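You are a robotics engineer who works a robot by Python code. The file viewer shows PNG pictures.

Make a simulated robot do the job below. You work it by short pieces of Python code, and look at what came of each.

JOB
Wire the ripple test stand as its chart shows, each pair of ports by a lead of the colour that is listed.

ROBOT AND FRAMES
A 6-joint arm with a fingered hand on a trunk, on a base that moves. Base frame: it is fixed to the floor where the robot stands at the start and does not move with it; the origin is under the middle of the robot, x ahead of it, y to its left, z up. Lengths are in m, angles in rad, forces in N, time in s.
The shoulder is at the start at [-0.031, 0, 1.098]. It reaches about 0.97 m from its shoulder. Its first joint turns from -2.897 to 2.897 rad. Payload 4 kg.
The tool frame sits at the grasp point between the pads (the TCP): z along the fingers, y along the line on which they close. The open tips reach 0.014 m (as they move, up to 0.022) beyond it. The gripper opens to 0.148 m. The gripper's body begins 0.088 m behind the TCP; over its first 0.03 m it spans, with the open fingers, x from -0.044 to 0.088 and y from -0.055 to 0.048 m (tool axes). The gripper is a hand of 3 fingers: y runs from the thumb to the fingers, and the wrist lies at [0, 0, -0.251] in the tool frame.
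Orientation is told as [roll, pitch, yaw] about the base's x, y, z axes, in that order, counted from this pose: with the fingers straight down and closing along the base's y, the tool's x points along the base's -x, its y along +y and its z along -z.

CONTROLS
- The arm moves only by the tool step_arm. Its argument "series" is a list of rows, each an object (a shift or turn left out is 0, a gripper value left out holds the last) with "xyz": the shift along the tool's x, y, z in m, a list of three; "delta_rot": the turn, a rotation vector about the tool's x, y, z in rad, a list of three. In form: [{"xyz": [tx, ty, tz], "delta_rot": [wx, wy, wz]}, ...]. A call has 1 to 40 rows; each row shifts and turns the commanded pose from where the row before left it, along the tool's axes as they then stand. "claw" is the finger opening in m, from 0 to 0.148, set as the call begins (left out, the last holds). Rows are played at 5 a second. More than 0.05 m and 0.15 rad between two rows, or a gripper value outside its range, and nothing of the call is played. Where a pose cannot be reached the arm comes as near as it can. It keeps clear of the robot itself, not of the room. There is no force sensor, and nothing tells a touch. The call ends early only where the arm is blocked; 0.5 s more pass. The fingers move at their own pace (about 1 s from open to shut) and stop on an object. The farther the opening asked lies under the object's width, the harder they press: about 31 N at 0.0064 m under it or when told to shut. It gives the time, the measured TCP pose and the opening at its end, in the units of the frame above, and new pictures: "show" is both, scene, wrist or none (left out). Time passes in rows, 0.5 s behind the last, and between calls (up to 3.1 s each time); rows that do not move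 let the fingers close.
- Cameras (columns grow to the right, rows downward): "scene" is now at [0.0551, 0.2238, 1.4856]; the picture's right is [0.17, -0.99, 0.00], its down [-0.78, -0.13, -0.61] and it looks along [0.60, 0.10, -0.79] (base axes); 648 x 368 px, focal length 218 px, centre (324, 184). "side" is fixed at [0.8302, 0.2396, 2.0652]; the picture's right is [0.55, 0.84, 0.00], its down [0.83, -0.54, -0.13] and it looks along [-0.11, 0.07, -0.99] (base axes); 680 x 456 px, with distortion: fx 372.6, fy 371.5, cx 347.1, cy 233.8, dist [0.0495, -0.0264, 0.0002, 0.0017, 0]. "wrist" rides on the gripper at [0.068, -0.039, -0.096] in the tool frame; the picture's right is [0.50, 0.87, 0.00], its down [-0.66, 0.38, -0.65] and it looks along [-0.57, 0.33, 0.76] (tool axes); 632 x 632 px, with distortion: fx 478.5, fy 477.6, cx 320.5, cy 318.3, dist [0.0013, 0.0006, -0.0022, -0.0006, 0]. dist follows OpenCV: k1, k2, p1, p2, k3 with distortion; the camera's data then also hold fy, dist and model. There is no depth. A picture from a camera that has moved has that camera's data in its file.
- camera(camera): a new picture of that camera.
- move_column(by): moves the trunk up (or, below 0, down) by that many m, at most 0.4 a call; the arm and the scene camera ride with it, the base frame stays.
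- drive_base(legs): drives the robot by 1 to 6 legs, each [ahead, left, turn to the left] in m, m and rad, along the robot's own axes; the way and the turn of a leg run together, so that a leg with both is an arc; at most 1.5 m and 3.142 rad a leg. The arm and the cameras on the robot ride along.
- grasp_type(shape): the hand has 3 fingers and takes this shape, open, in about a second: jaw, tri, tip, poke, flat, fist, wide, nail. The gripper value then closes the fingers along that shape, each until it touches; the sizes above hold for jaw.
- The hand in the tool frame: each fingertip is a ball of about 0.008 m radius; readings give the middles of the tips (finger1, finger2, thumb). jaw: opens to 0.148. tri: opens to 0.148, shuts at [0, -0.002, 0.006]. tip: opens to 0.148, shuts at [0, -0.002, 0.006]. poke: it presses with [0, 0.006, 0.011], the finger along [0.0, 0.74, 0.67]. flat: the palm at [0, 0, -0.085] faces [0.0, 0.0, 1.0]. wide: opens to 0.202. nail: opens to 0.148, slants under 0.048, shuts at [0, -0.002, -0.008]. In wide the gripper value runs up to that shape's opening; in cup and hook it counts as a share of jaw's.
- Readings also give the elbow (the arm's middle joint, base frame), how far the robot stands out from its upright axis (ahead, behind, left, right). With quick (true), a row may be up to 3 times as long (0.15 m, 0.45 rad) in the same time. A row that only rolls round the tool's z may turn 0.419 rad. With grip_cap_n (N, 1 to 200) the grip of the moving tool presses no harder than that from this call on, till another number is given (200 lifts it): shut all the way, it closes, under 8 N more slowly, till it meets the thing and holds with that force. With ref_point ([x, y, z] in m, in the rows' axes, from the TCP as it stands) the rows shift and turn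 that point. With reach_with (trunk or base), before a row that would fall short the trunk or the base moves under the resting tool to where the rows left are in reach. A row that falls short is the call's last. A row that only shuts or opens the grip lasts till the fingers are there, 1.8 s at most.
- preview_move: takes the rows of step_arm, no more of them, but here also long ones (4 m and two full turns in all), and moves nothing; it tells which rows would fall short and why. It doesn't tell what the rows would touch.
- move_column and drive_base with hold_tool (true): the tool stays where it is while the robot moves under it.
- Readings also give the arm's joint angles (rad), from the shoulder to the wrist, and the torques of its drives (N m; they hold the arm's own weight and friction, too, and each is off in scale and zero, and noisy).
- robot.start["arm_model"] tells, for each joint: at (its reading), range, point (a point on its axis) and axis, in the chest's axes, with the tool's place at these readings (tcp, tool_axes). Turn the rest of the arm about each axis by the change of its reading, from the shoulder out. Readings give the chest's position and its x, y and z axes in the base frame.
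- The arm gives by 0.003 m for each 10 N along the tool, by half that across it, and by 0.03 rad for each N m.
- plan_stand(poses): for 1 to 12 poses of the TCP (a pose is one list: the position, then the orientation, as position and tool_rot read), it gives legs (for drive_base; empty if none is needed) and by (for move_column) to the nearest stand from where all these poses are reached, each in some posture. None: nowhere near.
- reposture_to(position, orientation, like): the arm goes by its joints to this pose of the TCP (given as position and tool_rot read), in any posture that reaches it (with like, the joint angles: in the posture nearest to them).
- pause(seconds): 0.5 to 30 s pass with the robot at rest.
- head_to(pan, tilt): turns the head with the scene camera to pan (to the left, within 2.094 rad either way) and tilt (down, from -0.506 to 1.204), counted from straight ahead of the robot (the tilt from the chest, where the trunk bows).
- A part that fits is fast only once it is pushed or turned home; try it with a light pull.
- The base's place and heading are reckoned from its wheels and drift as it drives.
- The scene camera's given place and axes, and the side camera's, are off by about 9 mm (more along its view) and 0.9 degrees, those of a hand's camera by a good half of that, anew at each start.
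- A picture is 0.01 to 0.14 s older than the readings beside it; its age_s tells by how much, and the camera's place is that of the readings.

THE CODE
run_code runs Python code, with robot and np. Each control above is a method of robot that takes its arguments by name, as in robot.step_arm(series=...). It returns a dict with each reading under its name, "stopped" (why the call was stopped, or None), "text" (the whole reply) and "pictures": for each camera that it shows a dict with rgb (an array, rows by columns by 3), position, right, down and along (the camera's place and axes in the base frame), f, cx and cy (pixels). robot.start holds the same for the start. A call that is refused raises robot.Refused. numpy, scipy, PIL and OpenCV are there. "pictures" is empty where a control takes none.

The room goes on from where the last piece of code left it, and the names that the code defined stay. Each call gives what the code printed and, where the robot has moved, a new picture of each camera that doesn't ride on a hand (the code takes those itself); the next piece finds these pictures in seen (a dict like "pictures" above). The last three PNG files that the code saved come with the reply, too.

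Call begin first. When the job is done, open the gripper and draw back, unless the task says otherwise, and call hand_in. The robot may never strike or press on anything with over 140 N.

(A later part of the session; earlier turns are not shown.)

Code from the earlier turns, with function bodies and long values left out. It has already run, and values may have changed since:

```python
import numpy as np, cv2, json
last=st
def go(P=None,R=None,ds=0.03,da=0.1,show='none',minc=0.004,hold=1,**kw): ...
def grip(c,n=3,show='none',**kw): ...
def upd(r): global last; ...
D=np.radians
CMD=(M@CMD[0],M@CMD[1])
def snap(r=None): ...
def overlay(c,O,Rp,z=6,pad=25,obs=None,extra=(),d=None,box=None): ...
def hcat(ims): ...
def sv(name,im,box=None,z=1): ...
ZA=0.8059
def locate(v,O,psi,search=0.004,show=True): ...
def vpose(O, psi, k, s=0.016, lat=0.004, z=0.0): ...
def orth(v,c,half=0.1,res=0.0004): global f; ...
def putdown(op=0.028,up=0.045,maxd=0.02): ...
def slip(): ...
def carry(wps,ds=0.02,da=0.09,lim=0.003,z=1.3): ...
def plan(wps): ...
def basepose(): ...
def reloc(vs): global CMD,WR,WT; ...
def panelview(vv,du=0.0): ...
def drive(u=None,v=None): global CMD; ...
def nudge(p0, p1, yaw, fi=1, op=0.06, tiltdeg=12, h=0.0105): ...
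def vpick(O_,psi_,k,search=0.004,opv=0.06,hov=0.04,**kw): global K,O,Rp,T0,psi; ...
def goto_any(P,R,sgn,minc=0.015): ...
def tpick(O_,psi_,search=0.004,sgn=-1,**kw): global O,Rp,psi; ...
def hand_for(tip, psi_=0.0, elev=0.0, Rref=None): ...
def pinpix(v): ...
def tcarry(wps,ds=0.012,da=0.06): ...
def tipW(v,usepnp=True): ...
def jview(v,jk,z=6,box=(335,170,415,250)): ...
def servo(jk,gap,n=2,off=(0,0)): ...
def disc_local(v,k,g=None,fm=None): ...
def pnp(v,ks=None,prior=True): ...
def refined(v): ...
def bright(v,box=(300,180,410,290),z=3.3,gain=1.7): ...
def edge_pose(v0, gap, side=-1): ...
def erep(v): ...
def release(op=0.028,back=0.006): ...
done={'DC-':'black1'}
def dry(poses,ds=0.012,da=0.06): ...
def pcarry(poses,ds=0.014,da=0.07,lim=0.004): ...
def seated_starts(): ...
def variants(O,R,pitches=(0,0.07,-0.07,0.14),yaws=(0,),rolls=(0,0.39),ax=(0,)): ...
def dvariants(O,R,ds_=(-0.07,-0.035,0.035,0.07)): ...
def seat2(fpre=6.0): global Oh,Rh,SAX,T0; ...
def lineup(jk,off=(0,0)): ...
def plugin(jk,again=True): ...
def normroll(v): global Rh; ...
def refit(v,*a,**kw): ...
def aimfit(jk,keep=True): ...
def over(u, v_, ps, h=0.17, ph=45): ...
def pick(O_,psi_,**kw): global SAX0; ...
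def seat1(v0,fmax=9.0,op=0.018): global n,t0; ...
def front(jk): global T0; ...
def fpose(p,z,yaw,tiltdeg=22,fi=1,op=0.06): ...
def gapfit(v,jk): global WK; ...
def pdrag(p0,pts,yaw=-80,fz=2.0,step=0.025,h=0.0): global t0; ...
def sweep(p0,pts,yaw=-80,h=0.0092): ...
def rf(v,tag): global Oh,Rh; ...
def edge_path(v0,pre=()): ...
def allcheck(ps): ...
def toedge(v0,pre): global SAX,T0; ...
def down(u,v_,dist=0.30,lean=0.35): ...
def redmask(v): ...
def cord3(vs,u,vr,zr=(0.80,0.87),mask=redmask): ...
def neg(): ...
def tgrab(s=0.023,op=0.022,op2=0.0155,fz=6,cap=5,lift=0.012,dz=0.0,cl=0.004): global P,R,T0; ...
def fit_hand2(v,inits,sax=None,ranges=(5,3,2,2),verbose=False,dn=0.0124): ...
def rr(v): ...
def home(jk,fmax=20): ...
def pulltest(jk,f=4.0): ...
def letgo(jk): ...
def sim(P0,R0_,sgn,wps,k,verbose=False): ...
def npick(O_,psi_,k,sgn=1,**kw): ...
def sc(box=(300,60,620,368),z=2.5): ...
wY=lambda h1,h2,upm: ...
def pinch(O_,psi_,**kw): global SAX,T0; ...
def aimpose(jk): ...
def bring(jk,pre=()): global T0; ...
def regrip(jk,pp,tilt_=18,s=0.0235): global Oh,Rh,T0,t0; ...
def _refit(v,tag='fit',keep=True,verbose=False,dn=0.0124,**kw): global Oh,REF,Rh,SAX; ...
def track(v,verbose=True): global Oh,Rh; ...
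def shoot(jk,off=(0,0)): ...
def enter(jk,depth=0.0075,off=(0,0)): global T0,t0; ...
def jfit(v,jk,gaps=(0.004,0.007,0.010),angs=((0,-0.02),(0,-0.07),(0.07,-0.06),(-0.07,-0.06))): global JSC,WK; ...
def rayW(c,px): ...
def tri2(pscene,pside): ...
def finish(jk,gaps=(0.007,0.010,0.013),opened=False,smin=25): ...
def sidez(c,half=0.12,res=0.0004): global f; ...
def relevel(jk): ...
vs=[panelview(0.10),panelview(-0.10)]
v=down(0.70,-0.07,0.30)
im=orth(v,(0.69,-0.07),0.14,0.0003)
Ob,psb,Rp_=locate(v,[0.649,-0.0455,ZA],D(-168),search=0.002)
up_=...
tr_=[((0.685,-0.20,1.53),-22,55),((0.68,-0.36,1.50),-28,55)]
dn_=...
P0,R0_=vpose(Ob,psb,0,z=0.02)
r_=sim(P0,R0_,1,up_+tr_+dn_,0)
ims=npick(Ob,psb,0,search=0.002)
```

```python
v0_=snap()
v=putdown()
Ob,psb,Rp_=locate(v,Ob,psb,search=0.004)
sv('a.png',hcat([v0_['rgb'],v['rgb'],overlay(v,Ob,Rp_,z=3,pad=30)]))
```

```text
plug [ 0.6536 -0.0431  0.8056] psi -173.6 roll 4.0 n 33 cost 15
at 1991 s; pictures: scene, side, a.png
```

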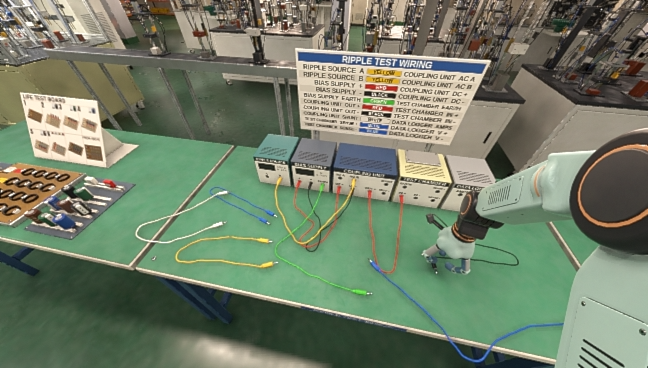

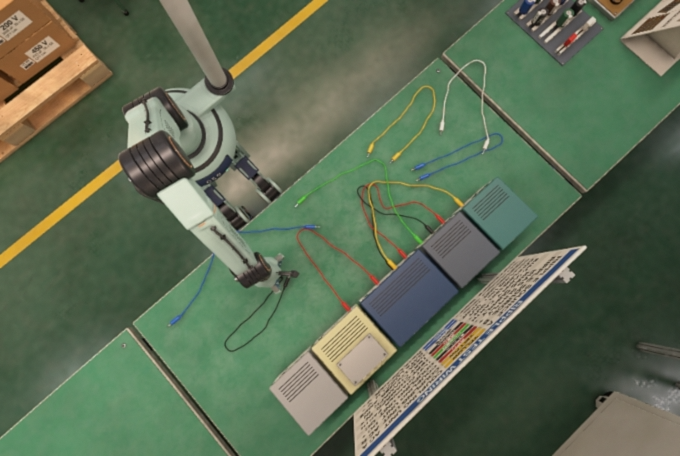

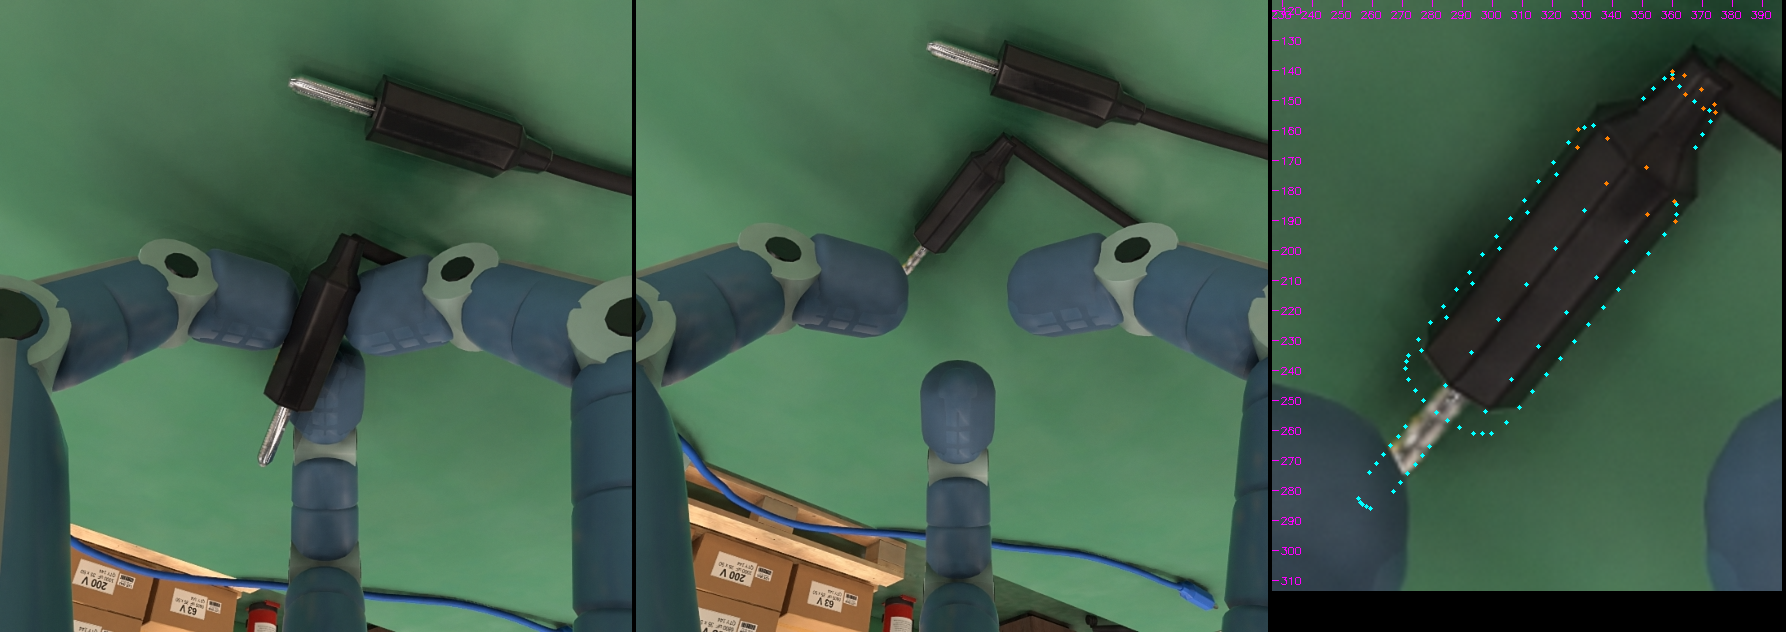

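```python
v=snap(grip(0.06,n=3,grip_cap_n=200,show='wrist'))
Ob,psb,Rp_=locate(v,[0.6565,-0.043,ZA],D(-173.6),search=0.002)
sv('a.png',overlay(v,Ob,Rp_,z=3,pad=50))
up_=[((0.67,-0.06,0.87),-165,5),((0.68,-0.12,0.97),-125,15),((0.70,-0.16,1.08),-90,35),((0.71,-0.15,1.22),-65,50),((0.73,-0.09,1.38),-50,55),((0.73,-0.04,1.47),-45,55),((0.71,-0.04,1.535),-45,55)]
tr_=[((0.67,-0.17,1.53),-55,55),((0.645,-0.33,1.50),-65,55)]
dn_=[((0.645,-0.33,1.465),-65,55),((0.645,-0.25,1.39),-60,55),((0.645,-0.12,1.27),-55,52),((0.655,-0.04,1.17),-50,48),((0.71,-0.04,1.07),-55,38),((0.725,-0.12,0.96),-70,25),((0.72,-0.20,0.88),-80,10),((0.72,-0.23,0.825),-85,0)]
P0,R0_=vpose(Ob,psb,1,z=0.02);r_=sim(P0,R0_,1,up_+tr_+dn_,1,verbose=True);print(r_)
```

```text
plug [ 0.6569 -0.0429  0.8054] psi -173.6 roll 3.0 n 52 cost 17
(0.67, -0.06, 0.87) [ 0.17  0.54  1.75 -0.02  0.77  0.11] 0.73 0.35
(0.68, -0.12, 0.97) [ 0.19  0.46  1.59 -0.24  1.07 -0.49] 0.73 0.33
(0.7, -0.16, 1.08) [ 0.1   0.31  1.6  -0.67  1.11 -0.82] 0.73 0.28
(0.71, -0.15, 1.22) [ 0.02  0.04  1.7  -0.94  1.02 -1.07] 0.73 0.24
(0.73, -0.09, 1.38) [-0.1  -0.05  1.41 -0.86  1.13 -1.47] 0.73 0.23
(0.73, -0.04, 1.47) [-0.23  0.02  1.05 -0.82  1.35 -1.67] 0.66 0.22
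(0.71, -0.04, 1.535) [-0.25  0.1   0.71 -0.81  1.54 -1.85] 0.47 0.22
(0.67, -0.17, 1.53) [ 0.12  0.01  0.85 -0.66  1.41 -1.91] 0.47 0.22
(0.645, -0.33, 1.5) [ 0.54  0.11  0.85 -0.45  1.24 -2.02] 0.47 0.22
(0.645, -0.33, 1.465) [ 0.53  0.04  1.06 -0.49  1.12 -1.95] 0.47 0.22
(0.645, -0.25, 1.39) [ 0.34 -0.15  1.51 -0.67  0.95 -1.69] 0.47 0.22
(0.645, -0.12, 1.27) [-0.04 -0.23  1.9  -0.94  0.97 -1.2 ] 0.47 0.22
(0.655, -0.04, 1.17) [-0.22 -0.14  2.06 -1.04  0.91 -0.92] 0.47 0.22
(0.71, -0.04, 1.07) [-0.13  0.15  1.91 -0.9   0.81 -0.92] 0.47 0.22
(0.725, -0.12, 0.96) [ 0.1   0.41  1.75 -0.59  0.72 -1.07] 0.47 0.22
(0.72, -0.2, 0.88) [ 0.34  0.63  1.55 -0.15  0.73 -1.45] 0.47 0.22
(0.72, -0.23, 0.825) [ 0.45  0.8   1.39  0.09  0.81 -1.65] 0.47 0.22
{'m': 0.47, 'sing': 0.66, 'head': 0.22, 'dq': 0.14, 'cl': 0.146}
at 1992 s; pictures: scene, side, a.png
```

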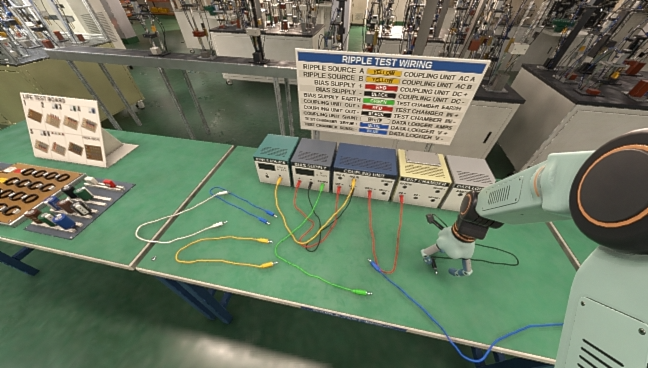

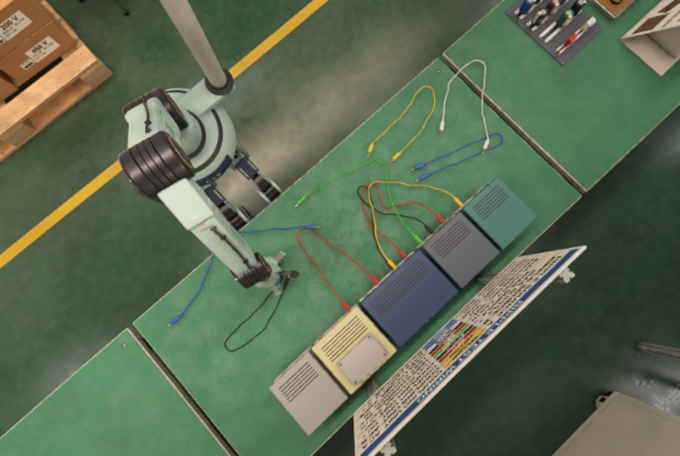

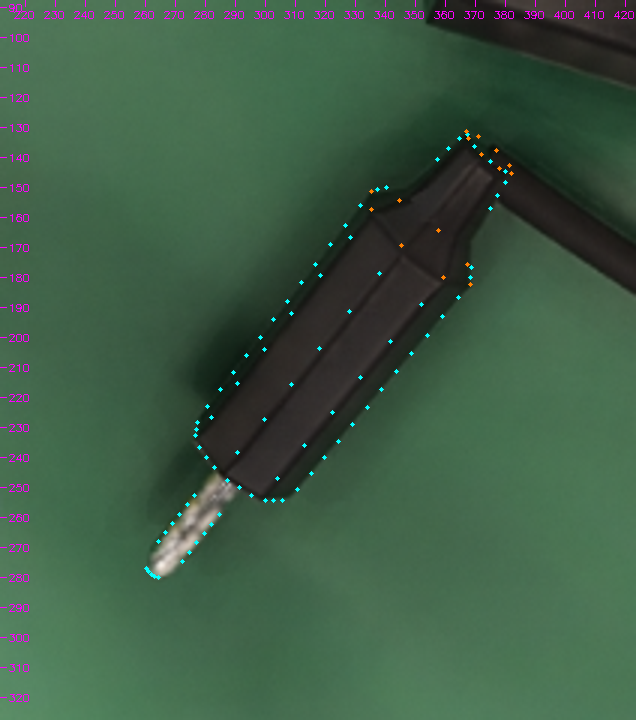

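```python
ims=npick(Ob,psb,1,search=0.001)
sv('a.png',hcat(ims));print(rr(snap()),last['opening'])
```

```text
plug [ 0.6573 -0.0429  0.8058] psi -173.1 roll -5.0 n 46 cost 13
down op 0.0249 err [ 0.4  0.  -0.5] tq [0.46, -16.57, 0.99, -3.95, 0.08, -0.41, -0.12] [[-33.2, -13.8, 2.4], [-15.4, 16.3, 1.4], [2.9, -14.8, 2.2]]
shut op 0.0167 err [ 1.   0.4 -1.3] tq [0.62, -16.67, 0.48, -3.33, -0.2, 0.08, -0.05] [[-26.3, -11.8, 2.9], [-16.3, 11.6, 1.8], [-3.6, -12.3, 2.5]]
up op 0.0158 err [ 1.1  0.5 16.6] tq [0.2, -19.12, 0.54, -5.02, -0.01, 0.06, -0.06] [[-27.8, -11.1, 21.5], [-17.0, 12.5, 20.8], [-3.8, -12.3, 20.5]]
[13.5 16.9 14.7] 0.0158
at 2007 s; pictures: scene, side, a.png
```

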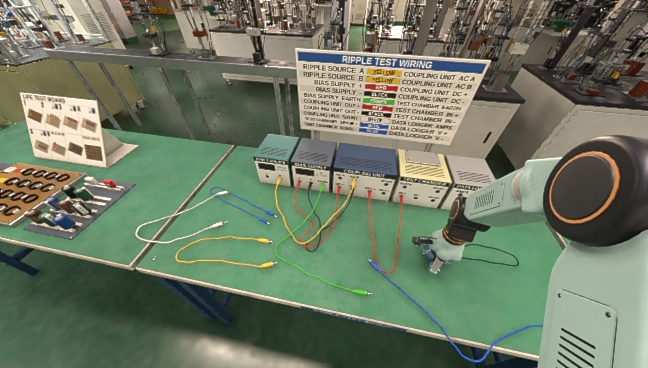

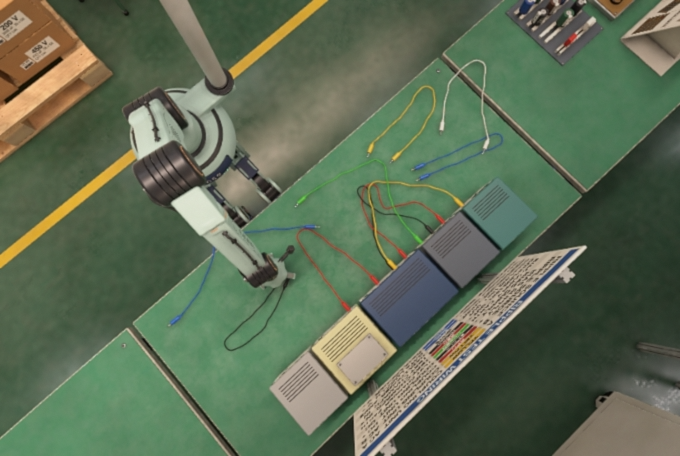

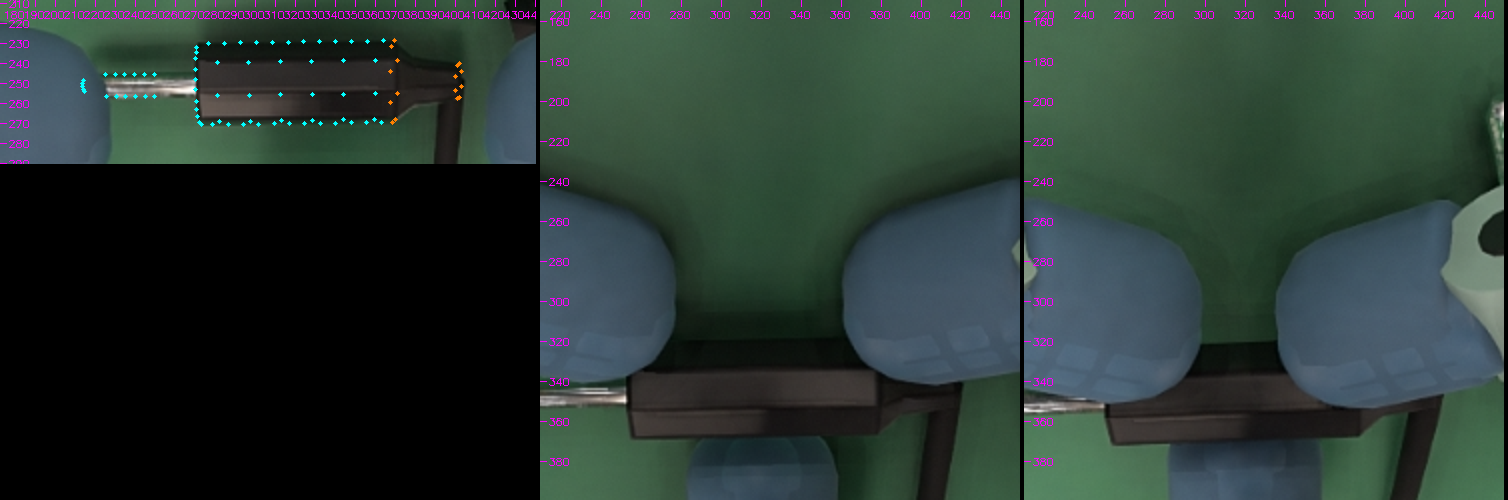

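```python
ims=carry(up_[:4],ds=0.016,da=0.07)
s1=sc((380,140,648,368),2.3)
if slip()<0.003:
    ims+=carry(up_[4:],ds=0.014,da=0.07)
if slip()<0.003:
    ims+=carry(tr_,ds=0.012,da=0.06);upd(robot.pause(seconds=2))
s2=sc((380,140,648,368),2.3)
sv('b.png',hcat([s1,s2]));sv('a.png',hcat(ims[::2]))
```

```text
[ 0.67 -0.06  0.87] slip 1.9 op 0.0156 q [ 0.17  0.54  1.75 -0.01  0.78  0.1 ]
[ 0.68 -0.12  0.97] slip 1.9 op 0.0158 q [ 0.19  0.46  1.58 -0.24  1.07 -0.5 ]
[ 0.7  -0.16  1.08] slip 1.9 op 0.016 q [ 0.1   0.31  1.61 -0.68  1.11 -0.82]
[ 0.71 -0.15  1.22] slip 1.9 op 0.0159 q [ 0.02  0.05  1.7  -0.94  1.01 -1.06]
[ 0.73 -0.09  1.38] slip 1.9 op 0.0159 q [-0.1  -0.04  1.4  -0.86  1.13 -1.47]
[ 0.73 -0.04  1.47] slip 1.9 op 0.0159 q [-0.22  0.03  1.04 -0.82  1.36 -1.68]
[ 0.71 -0.04  1.54] slip 1.9 op 0.0159 q [-0.24  0.11  0.7  -0.81  1.54 -1.85]
[ 0.67 -0.17  1.53] slip 1.9 op 0.0155 q [ 0.12  0.02  0.84 -0.64  1.41 -1.92]
[ 0.64 -0.33  1.5 ] slip 1.9 op 0.0155 q [ 0.54  0.12  0.84 -0.45  1.25 -2.02]
at 2032 s; pictures: scene, side, b.png, a.png
```

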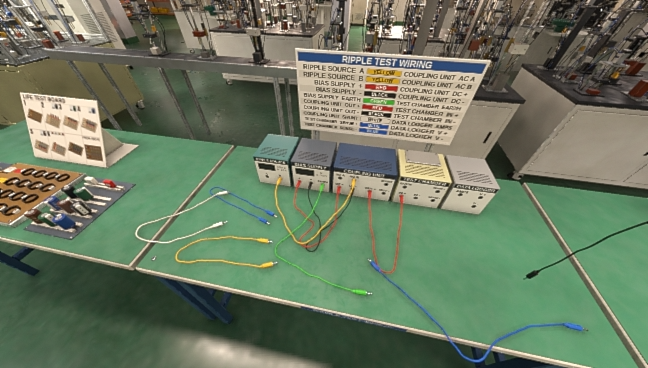

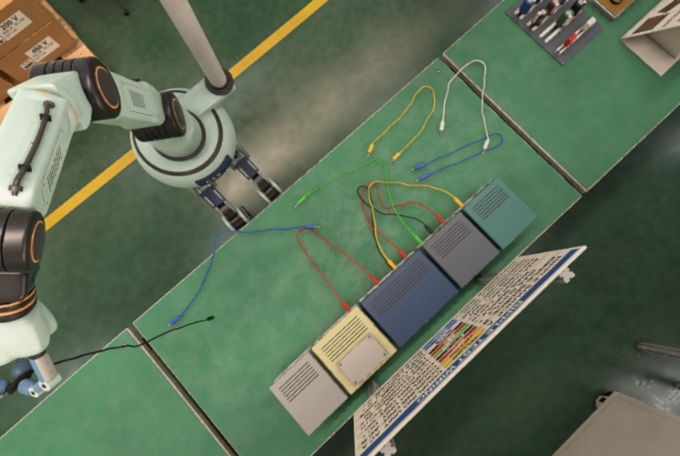

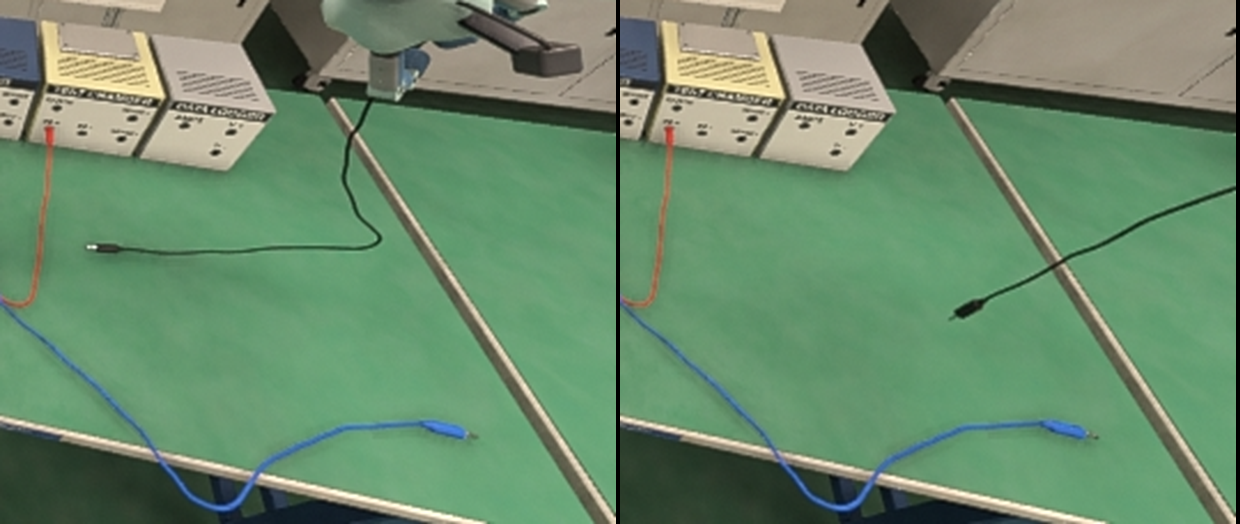

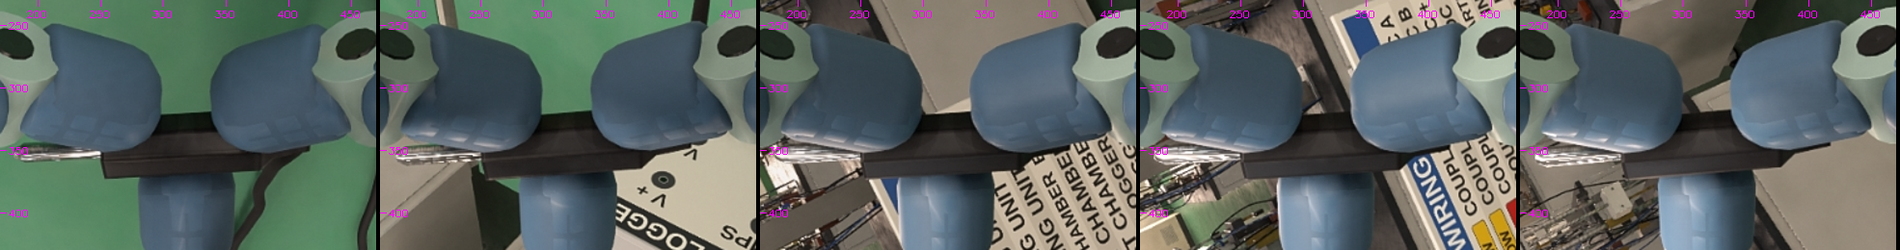

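```python
h_=tri2((531,275),(210,318));print(h_,h_-CMD[0])
dn_=[((0.635,-0.34,1.465),-65,55),((0.635,-0.26,1.39),-60,55),((0.64,-0.14,1.27),-55,52),((0.655,-0.06,1.17),-50,48),((0.71,-0.06,1.07),-55,38),((0.725,-0.14,0.96),-70,25),((0.725,-0.22,0.88),-80,10),((0.725,-0.255,0.825),-85,0)]
ims=carry(dn_[:2],ds=0.011);s1=sc((380,140,648,368),2.3)
ims+=carry(dn_[2:],ds=0.014)
v=putdown()
go(CMD[0]+[0,0,0.1]);s2=sc((380,140,648,368),2.3)
v=snap(grip(0.10,n=3,grip_cap_n=200,show='wrist'))
sv('a.png',hcat([s1,s2,v['rgb']]))
```

```text
[ 0.6422 -0.2878  0.8491] [-0.0028  0.0422 -0.6509]
[ 0.64 -0.34  1.46] slip 1.9 op 0.0153 q [ 0.58  0.03  1.08 -0.45  1.1  -1.98]
[ 0.64 -0.26  1.39] slip 1.9 op 0.0164 q [ 0.38 -0.17  1.52 -0.64  0.93 -1.72]
[ 0.64 -0.14  1.27] slip 1.9 op 0.0159 q [ 0.03 -0.24  1.92 -0.91  0.92 -1.25]
[ 0.66 -0.06  1.17] slip 1.9 op 0.0155 q [-0.17 -0.15  2.07 -1.03  0.87 -0.96]
[ 0.71 -0.06  1.07] slip 2.0 op 0.0156 q [-0.09  0.14  1.92 -0.89  0.78 -0.96]
[ 0.72 -0.14  0.96] slip 2.0 op 0.0156 q [ 0.15  0.42  1.74 -0.57  0.7  -1.12]
[ 0.72 -0.22  0.88] slip 2.0 op 0.0151 q [ 0.38  0.66  1.51 -0.13  0.74 -1.5 ]
[ 0.72 -0.26  0.82] slip 2.0 op 0.0151 q [ 0.48  0.84  1.32  0.1   0.85 -1.68]
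at 2067 s; pictures: scene, side, a.png
```

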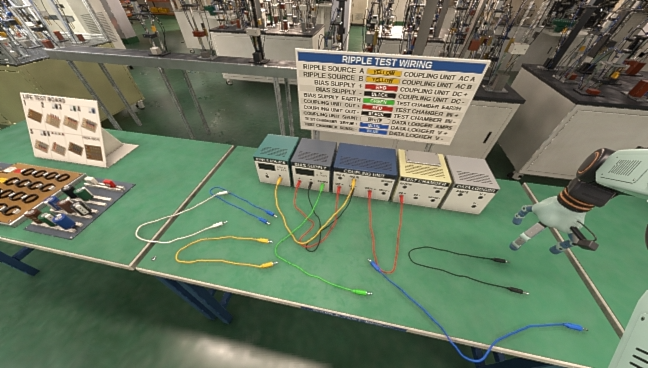

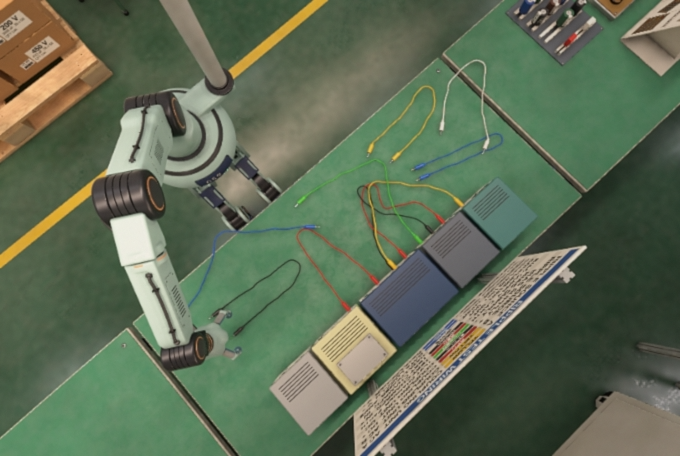

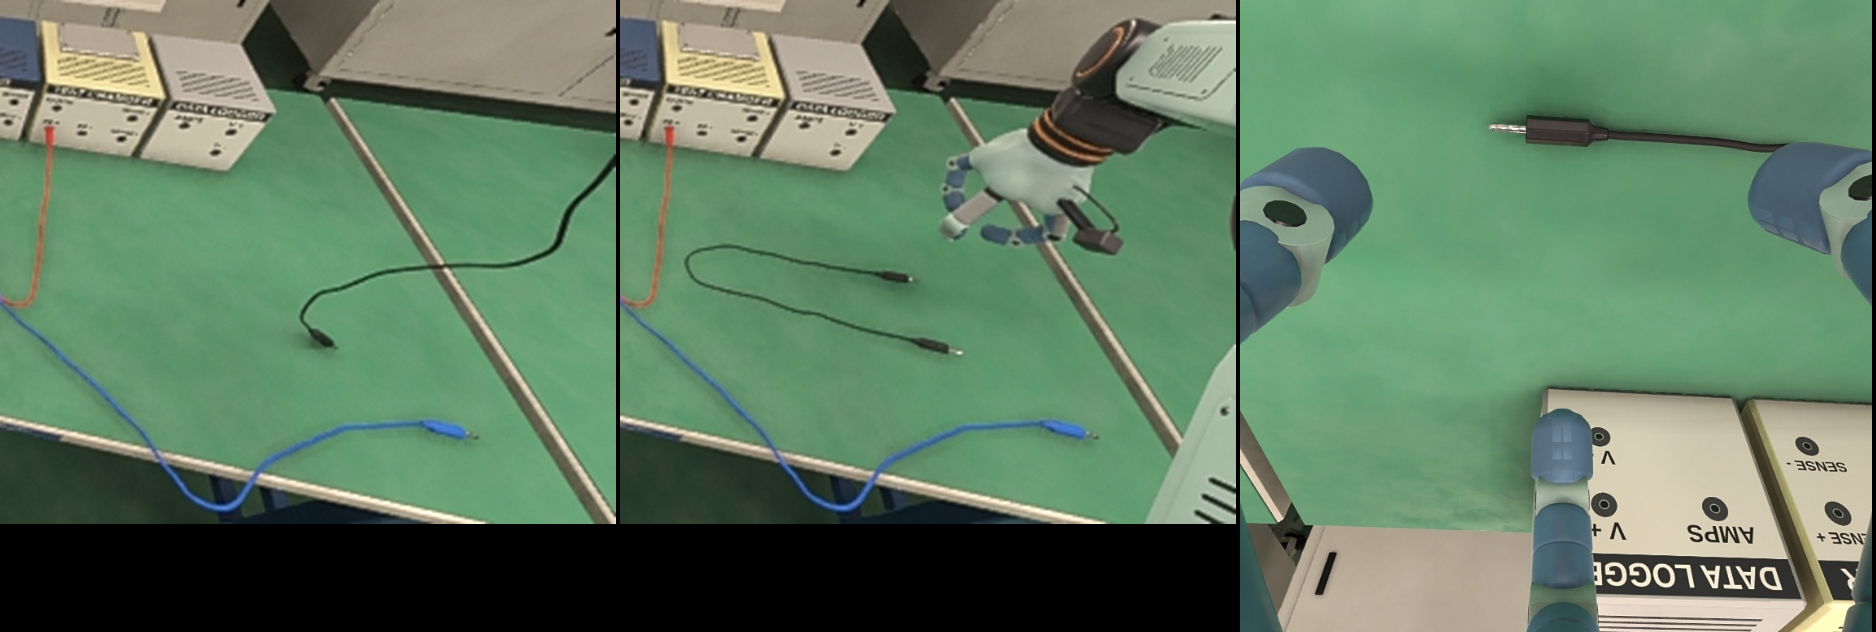

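```python
Ob,psb,Rp_=locate(v,[0.725,-0.27,ZA],D(-88),search=0.005)
v,ims=pinch(Ob,psb,search=0.002)
sv('a.png',hcat(ims))
pre=[([0.725,-0.26,0.87],-88),([0.72,-0.09,0.97],-55),([0.75,0.07,0.98],-12),([0.81,0.127,0.92],0)]
v,i=bring('OUT-',pre)
i2=relevel('OUT-')
sv('a.png',hcat(ims+[i2]));sv('b.png',snap())
```

```text
plug [ 0.7277 -0.2715  0.8058] psi -89.0 roll -1.0 n 52 cost 10
plug [ 0.7264 -0.2727  0.806 ] psi -88.7 roll 2.0 n 50 cost 16
down op 0.0146 err [ 1.4 -0.5  0.3] tq [-0.11, -18.02, 0.95, -2.38, 0.55, 0.41, -0.14] [[-9.5, 2.1, 20.9], [-22.0, -12.4, 3.8], [-23.1, 13.4, 3.5]]
shut op 0.0127 err [ 1.3 -0.2 -1.2] tq [0.11, -18.02, 1.1, -1.83, 0.57, 0.27, -0.13] [[-17.7, 0.3, 14.7], [-22.1, -11.7, 4.7], [-23.5, 12.2, 3.3]]
r [ 6.4 13.7 12.6]
held op 0.0139 tip [ 9.2  9.3 40.8] x [-2.4 -1.2 -0.1  5.   1.7 -4.3] world psi,elev [-93.1  -1.7] n 21 c 9.5 tips [[-15.6, 3.5, 16.7], [-21.5, -12.4, 3.1], [-23.9, 11.9, 1.9]]
SAX0 -20.3
r [ 8.6 15.2 13.6]
{'ok': True, 'margin': 0.167, 'dq': 0.08, 'q': array([-0.18,  0.7 ,  2.  ,  0.15, -0.71,  0.96]), 'sing': 0.66, 'table': 0.0213, 'box': 0.0805, 'chart': 0.2705}
[ 0.724 -0.219  0.882] r [ 8.6 14.  13.6] 0.0139
[ 0.697 -0.056  0.982] r [ 8.6 14.  13.6] 0.0146
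[0.71  0.079 0.992] r [ 8.6 14.  13.6] 0.0146
[0.769 0.127 0.932] r [ 8.6 14.  13.6] 0.0146
[0.821 0.127 0.856] r [ 8.6 14.  13.6] 0.0146
fit score 23.4 alt [(15.4, 2.1)] tip [12.4  9.7 39.5] tilt 38.1 world [2.6 4.8] tips [[-14.7, -0.3, 16.7], [-21.9, -12.1, 2.2], [-23.6, 11.8, 5.2]]
fit score 22.8 alt [] tip [12.5  9.6 39.5] tilt 38.1 world [0.5 0.2] tips [[-14.7, 1.4, 16.7], [-22.1, -11.7, 3.5], [-23.6, 12.4, 4.0]]
at 2109 s; pictures: scene, side, a.png, b.png
```

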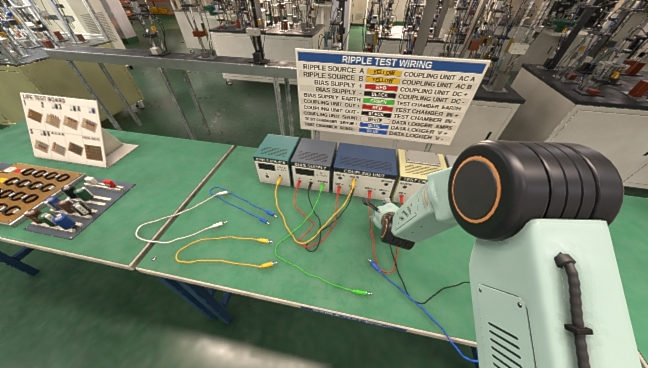

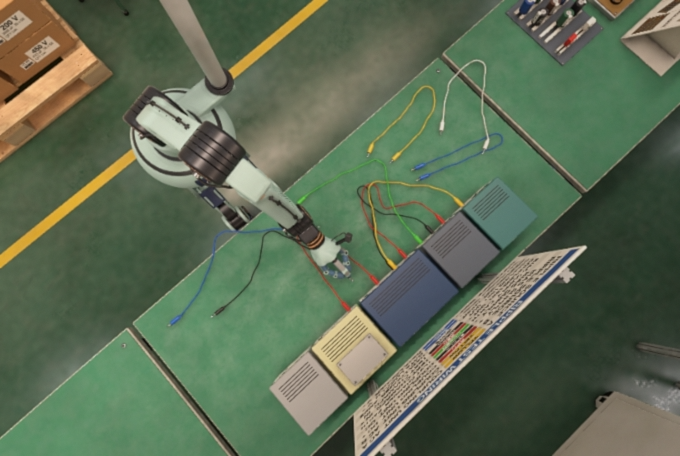

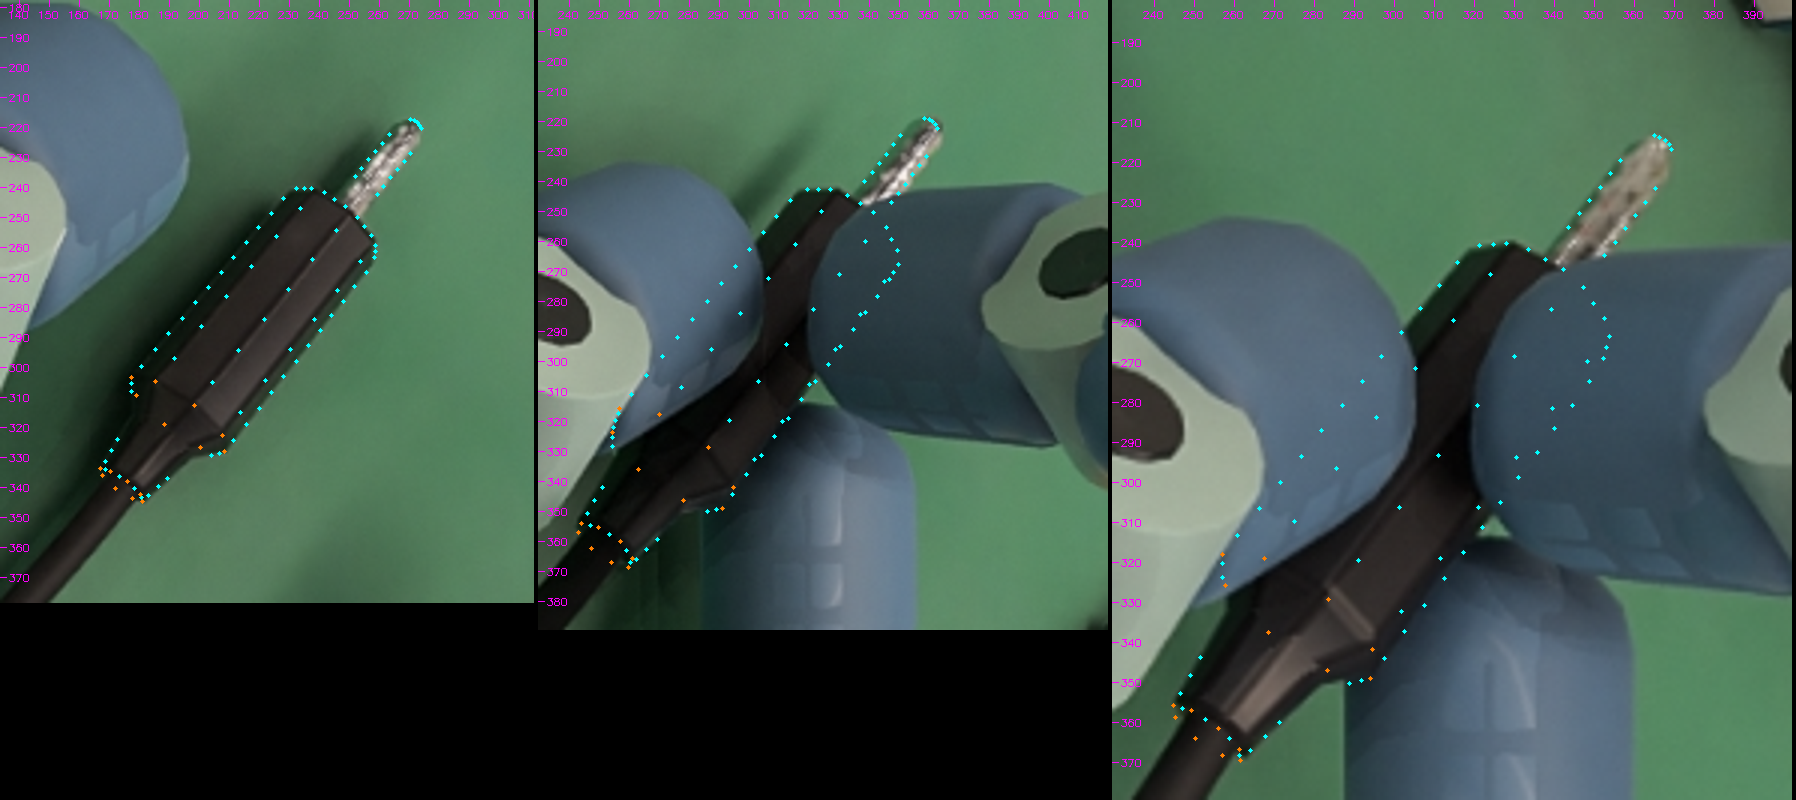

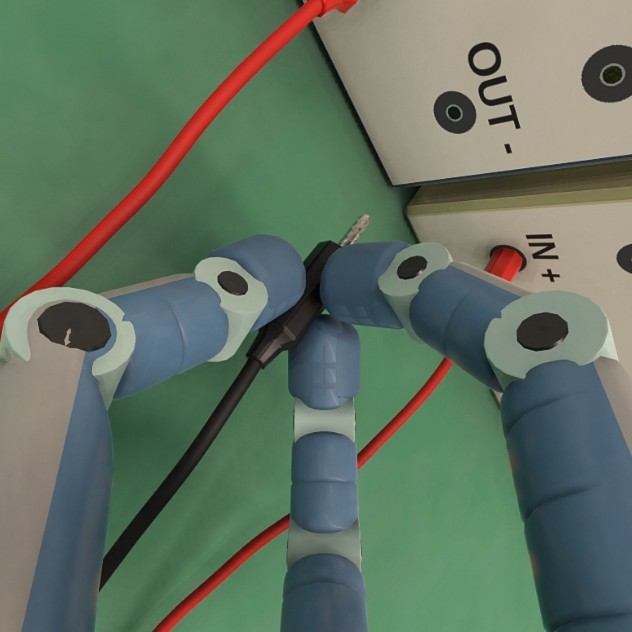

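```python
ok=shoot('OUT-')
```

```text
track [-0.1  0.1  0.1]
[[-8.3, 0.5, -0.6, 0.4, 0.0], [-7.0, -0.3, -0.6, 1.8, 0.0], [-5.3, 0.0, -0.1, 0.9, 0.0], [-4.1, -0.7, -0.1, 0.5, 0.0], [-2.1, -0.5, -0.4, -1.0, 0.0], [-1.6, 0.8, -0.4, -0.3, 0.0], [-2.4, -0.1, 0.7, -1.9, 0.0], [-2.4, 0.2, 0.8, -0.2, 0.0], [-2.1, -0.5, 0.1, -0.9, 0.0], [-1.6, 0.8, 0.1, 1.4, 0.0], [-1.4, -0.1, 0.1, 1.6, 0.0], [-0.4, -0.0, -0.2, 1.3, 0.0], [0.6, 0.2, 0.7, 0.0, 0.0], [1.7, 0.4, -0.2, -0.2, 0.0], [1.6, 0.4, -0.2, -2.1, 0.0], [3.7, 0.8, -0.2, -0.4, 0.0], [5.2, 0.3, -0.2, 1.3, 0.0], [6.4, 0.5, 0.1, 2.3, -0.1], [8.0, -0.2, -0.3, 1.3, 1.2]]
entered True
at 2120 s; pictures: scene, side, b.png, c.png
```

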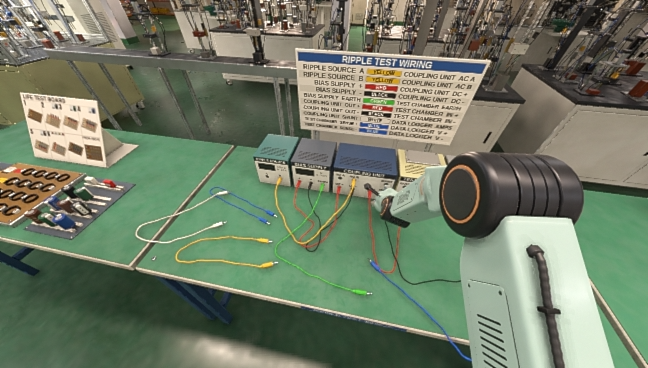

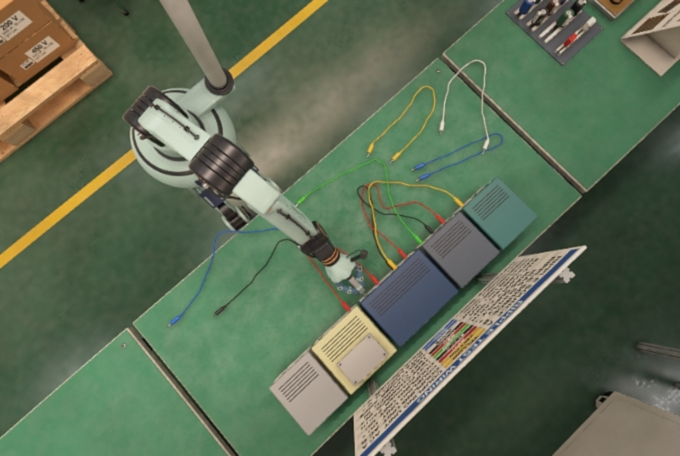

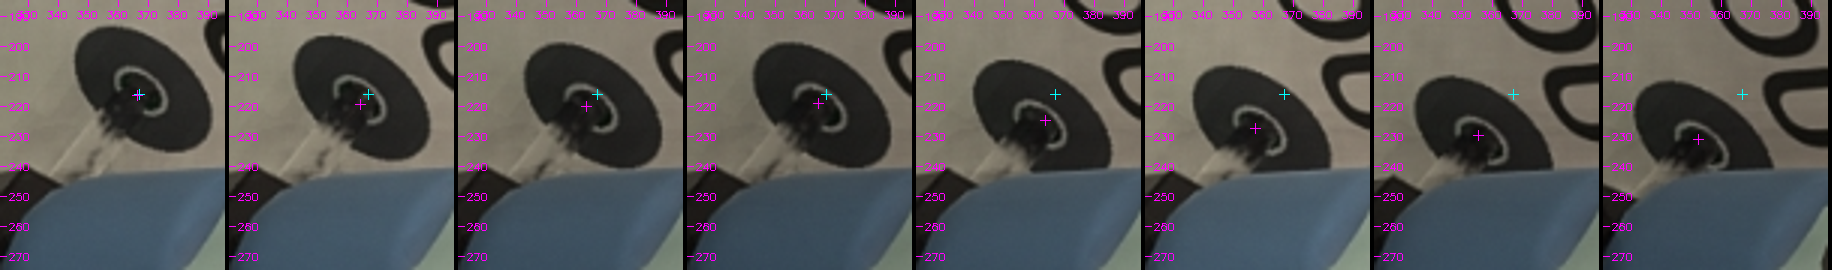

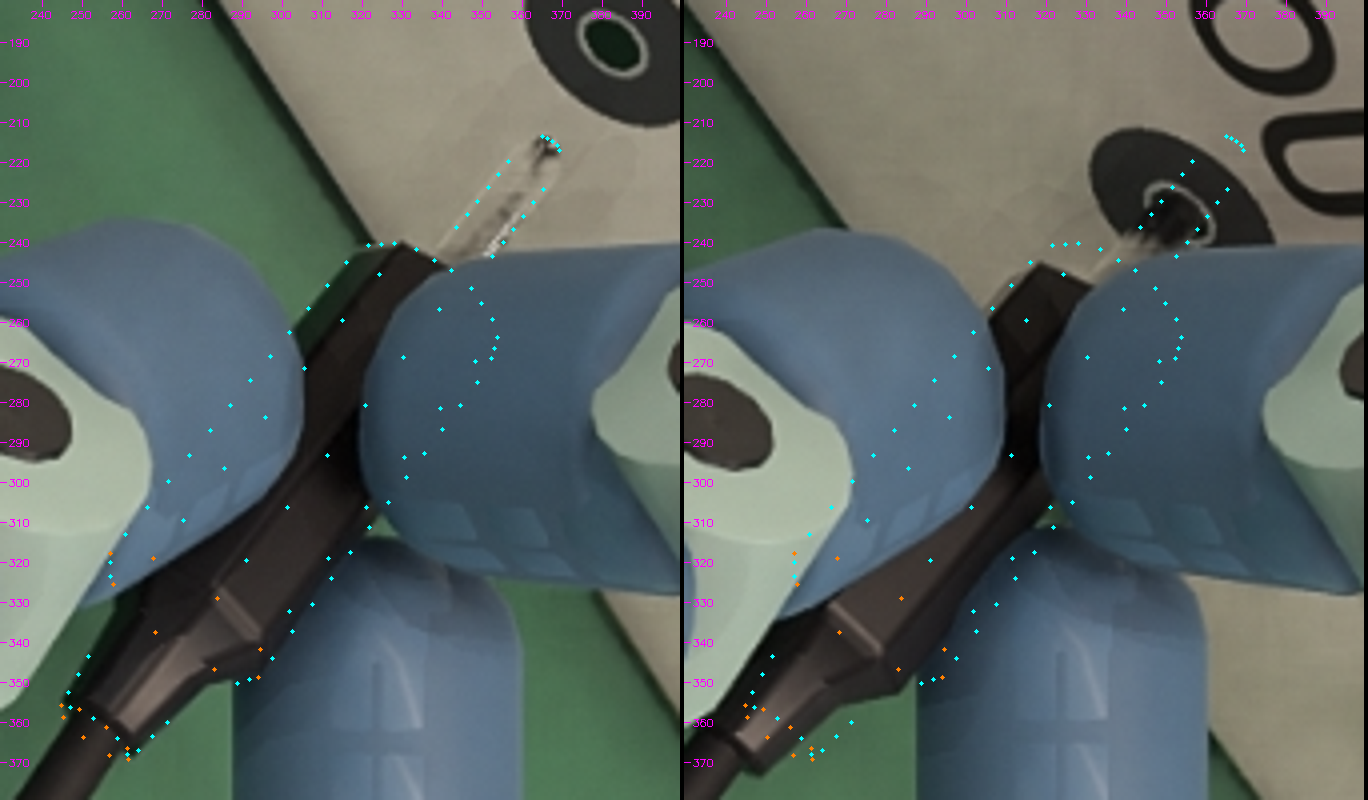

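```python
x=finish('OUT-')
```

```text
OUT- gap mm 12.3 lat [-0.2 -0.1] yaw,pitch [ 0.2 -4.3] score 33.7
regrip err [-0.   0.7 -0.1] r [12.  11.6 12.4] F [-0.7  0.2  0.8]
[(5.5, 0.0, -0.5), (7.3, 2.9, -0.1), (9.7, 4.0, 0.7), (12.1, 4.8, 0.9), (13.2, 6.2, 1.1), (14.2, 9.1, 1.4), (15.4, 10.8, 1.2), (18.5, 10.3, 2.0), (19.8, 10.7, 1.2), (20.2, 13.1, 1.4), (20.4, 16.7, 1.1), (21.2, 21.3, 2.6)] lat [1.3 1.3] [-21.3   0.4   2.6] slip 2.2
pull [ 7.   0.7 -0.5] depth 19.0
re-press [-2.5  1.   0.7]
OUT- gap mm -1.4 lat [ 0.  -0.2] yaw,pitch [ 1.9 -1.7] score 35.5
at 2144 s; pictures: scene, side, a.png
```

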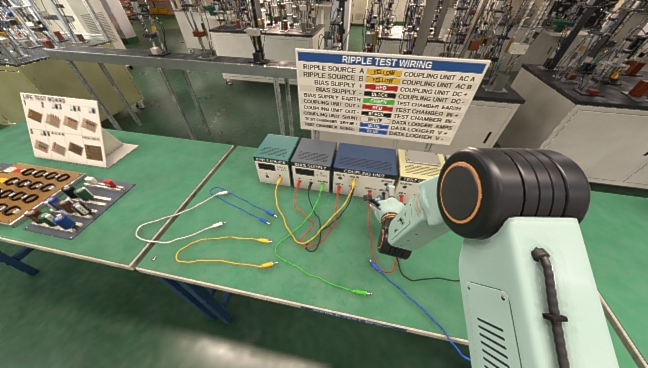

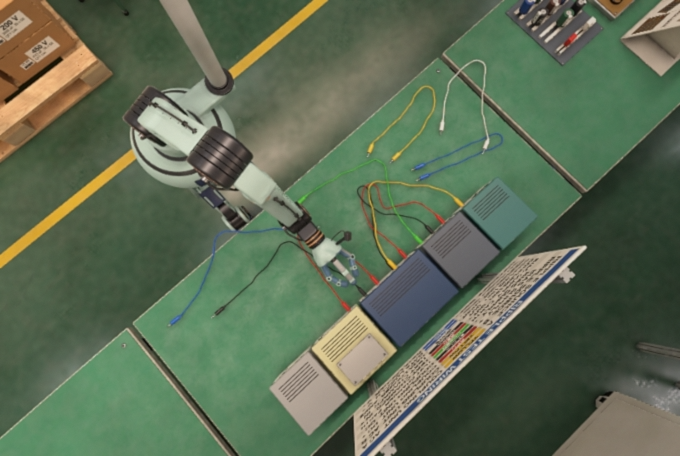

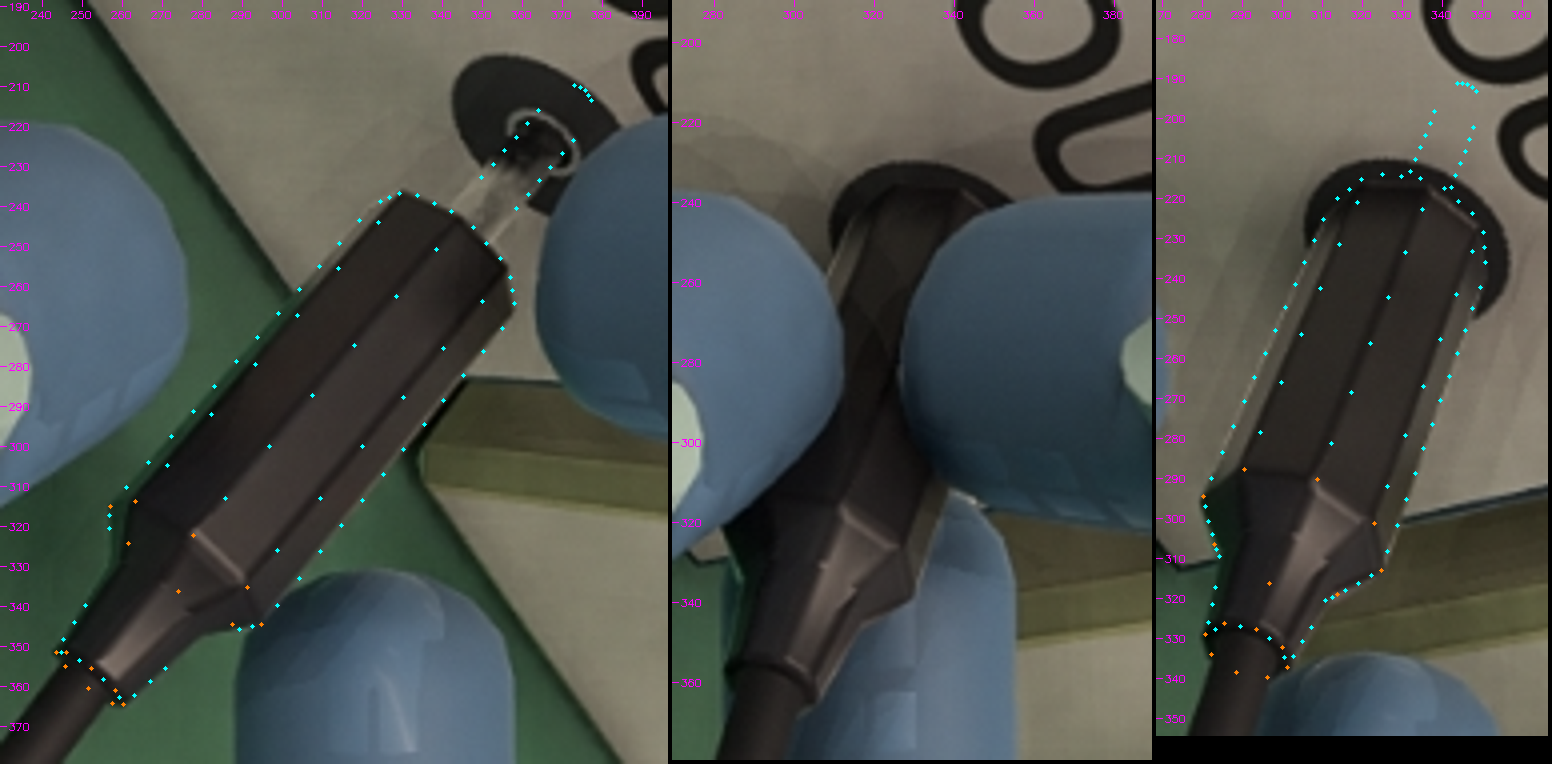

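```python
done['OUT-']='black2'
go([0.74,0.08,1.0])
im=sidez((0.64,-0.26),0.10,0.0004);sv('a.png',im)
```

```text
at 2145 s; pictures: scene, side, a.png
```

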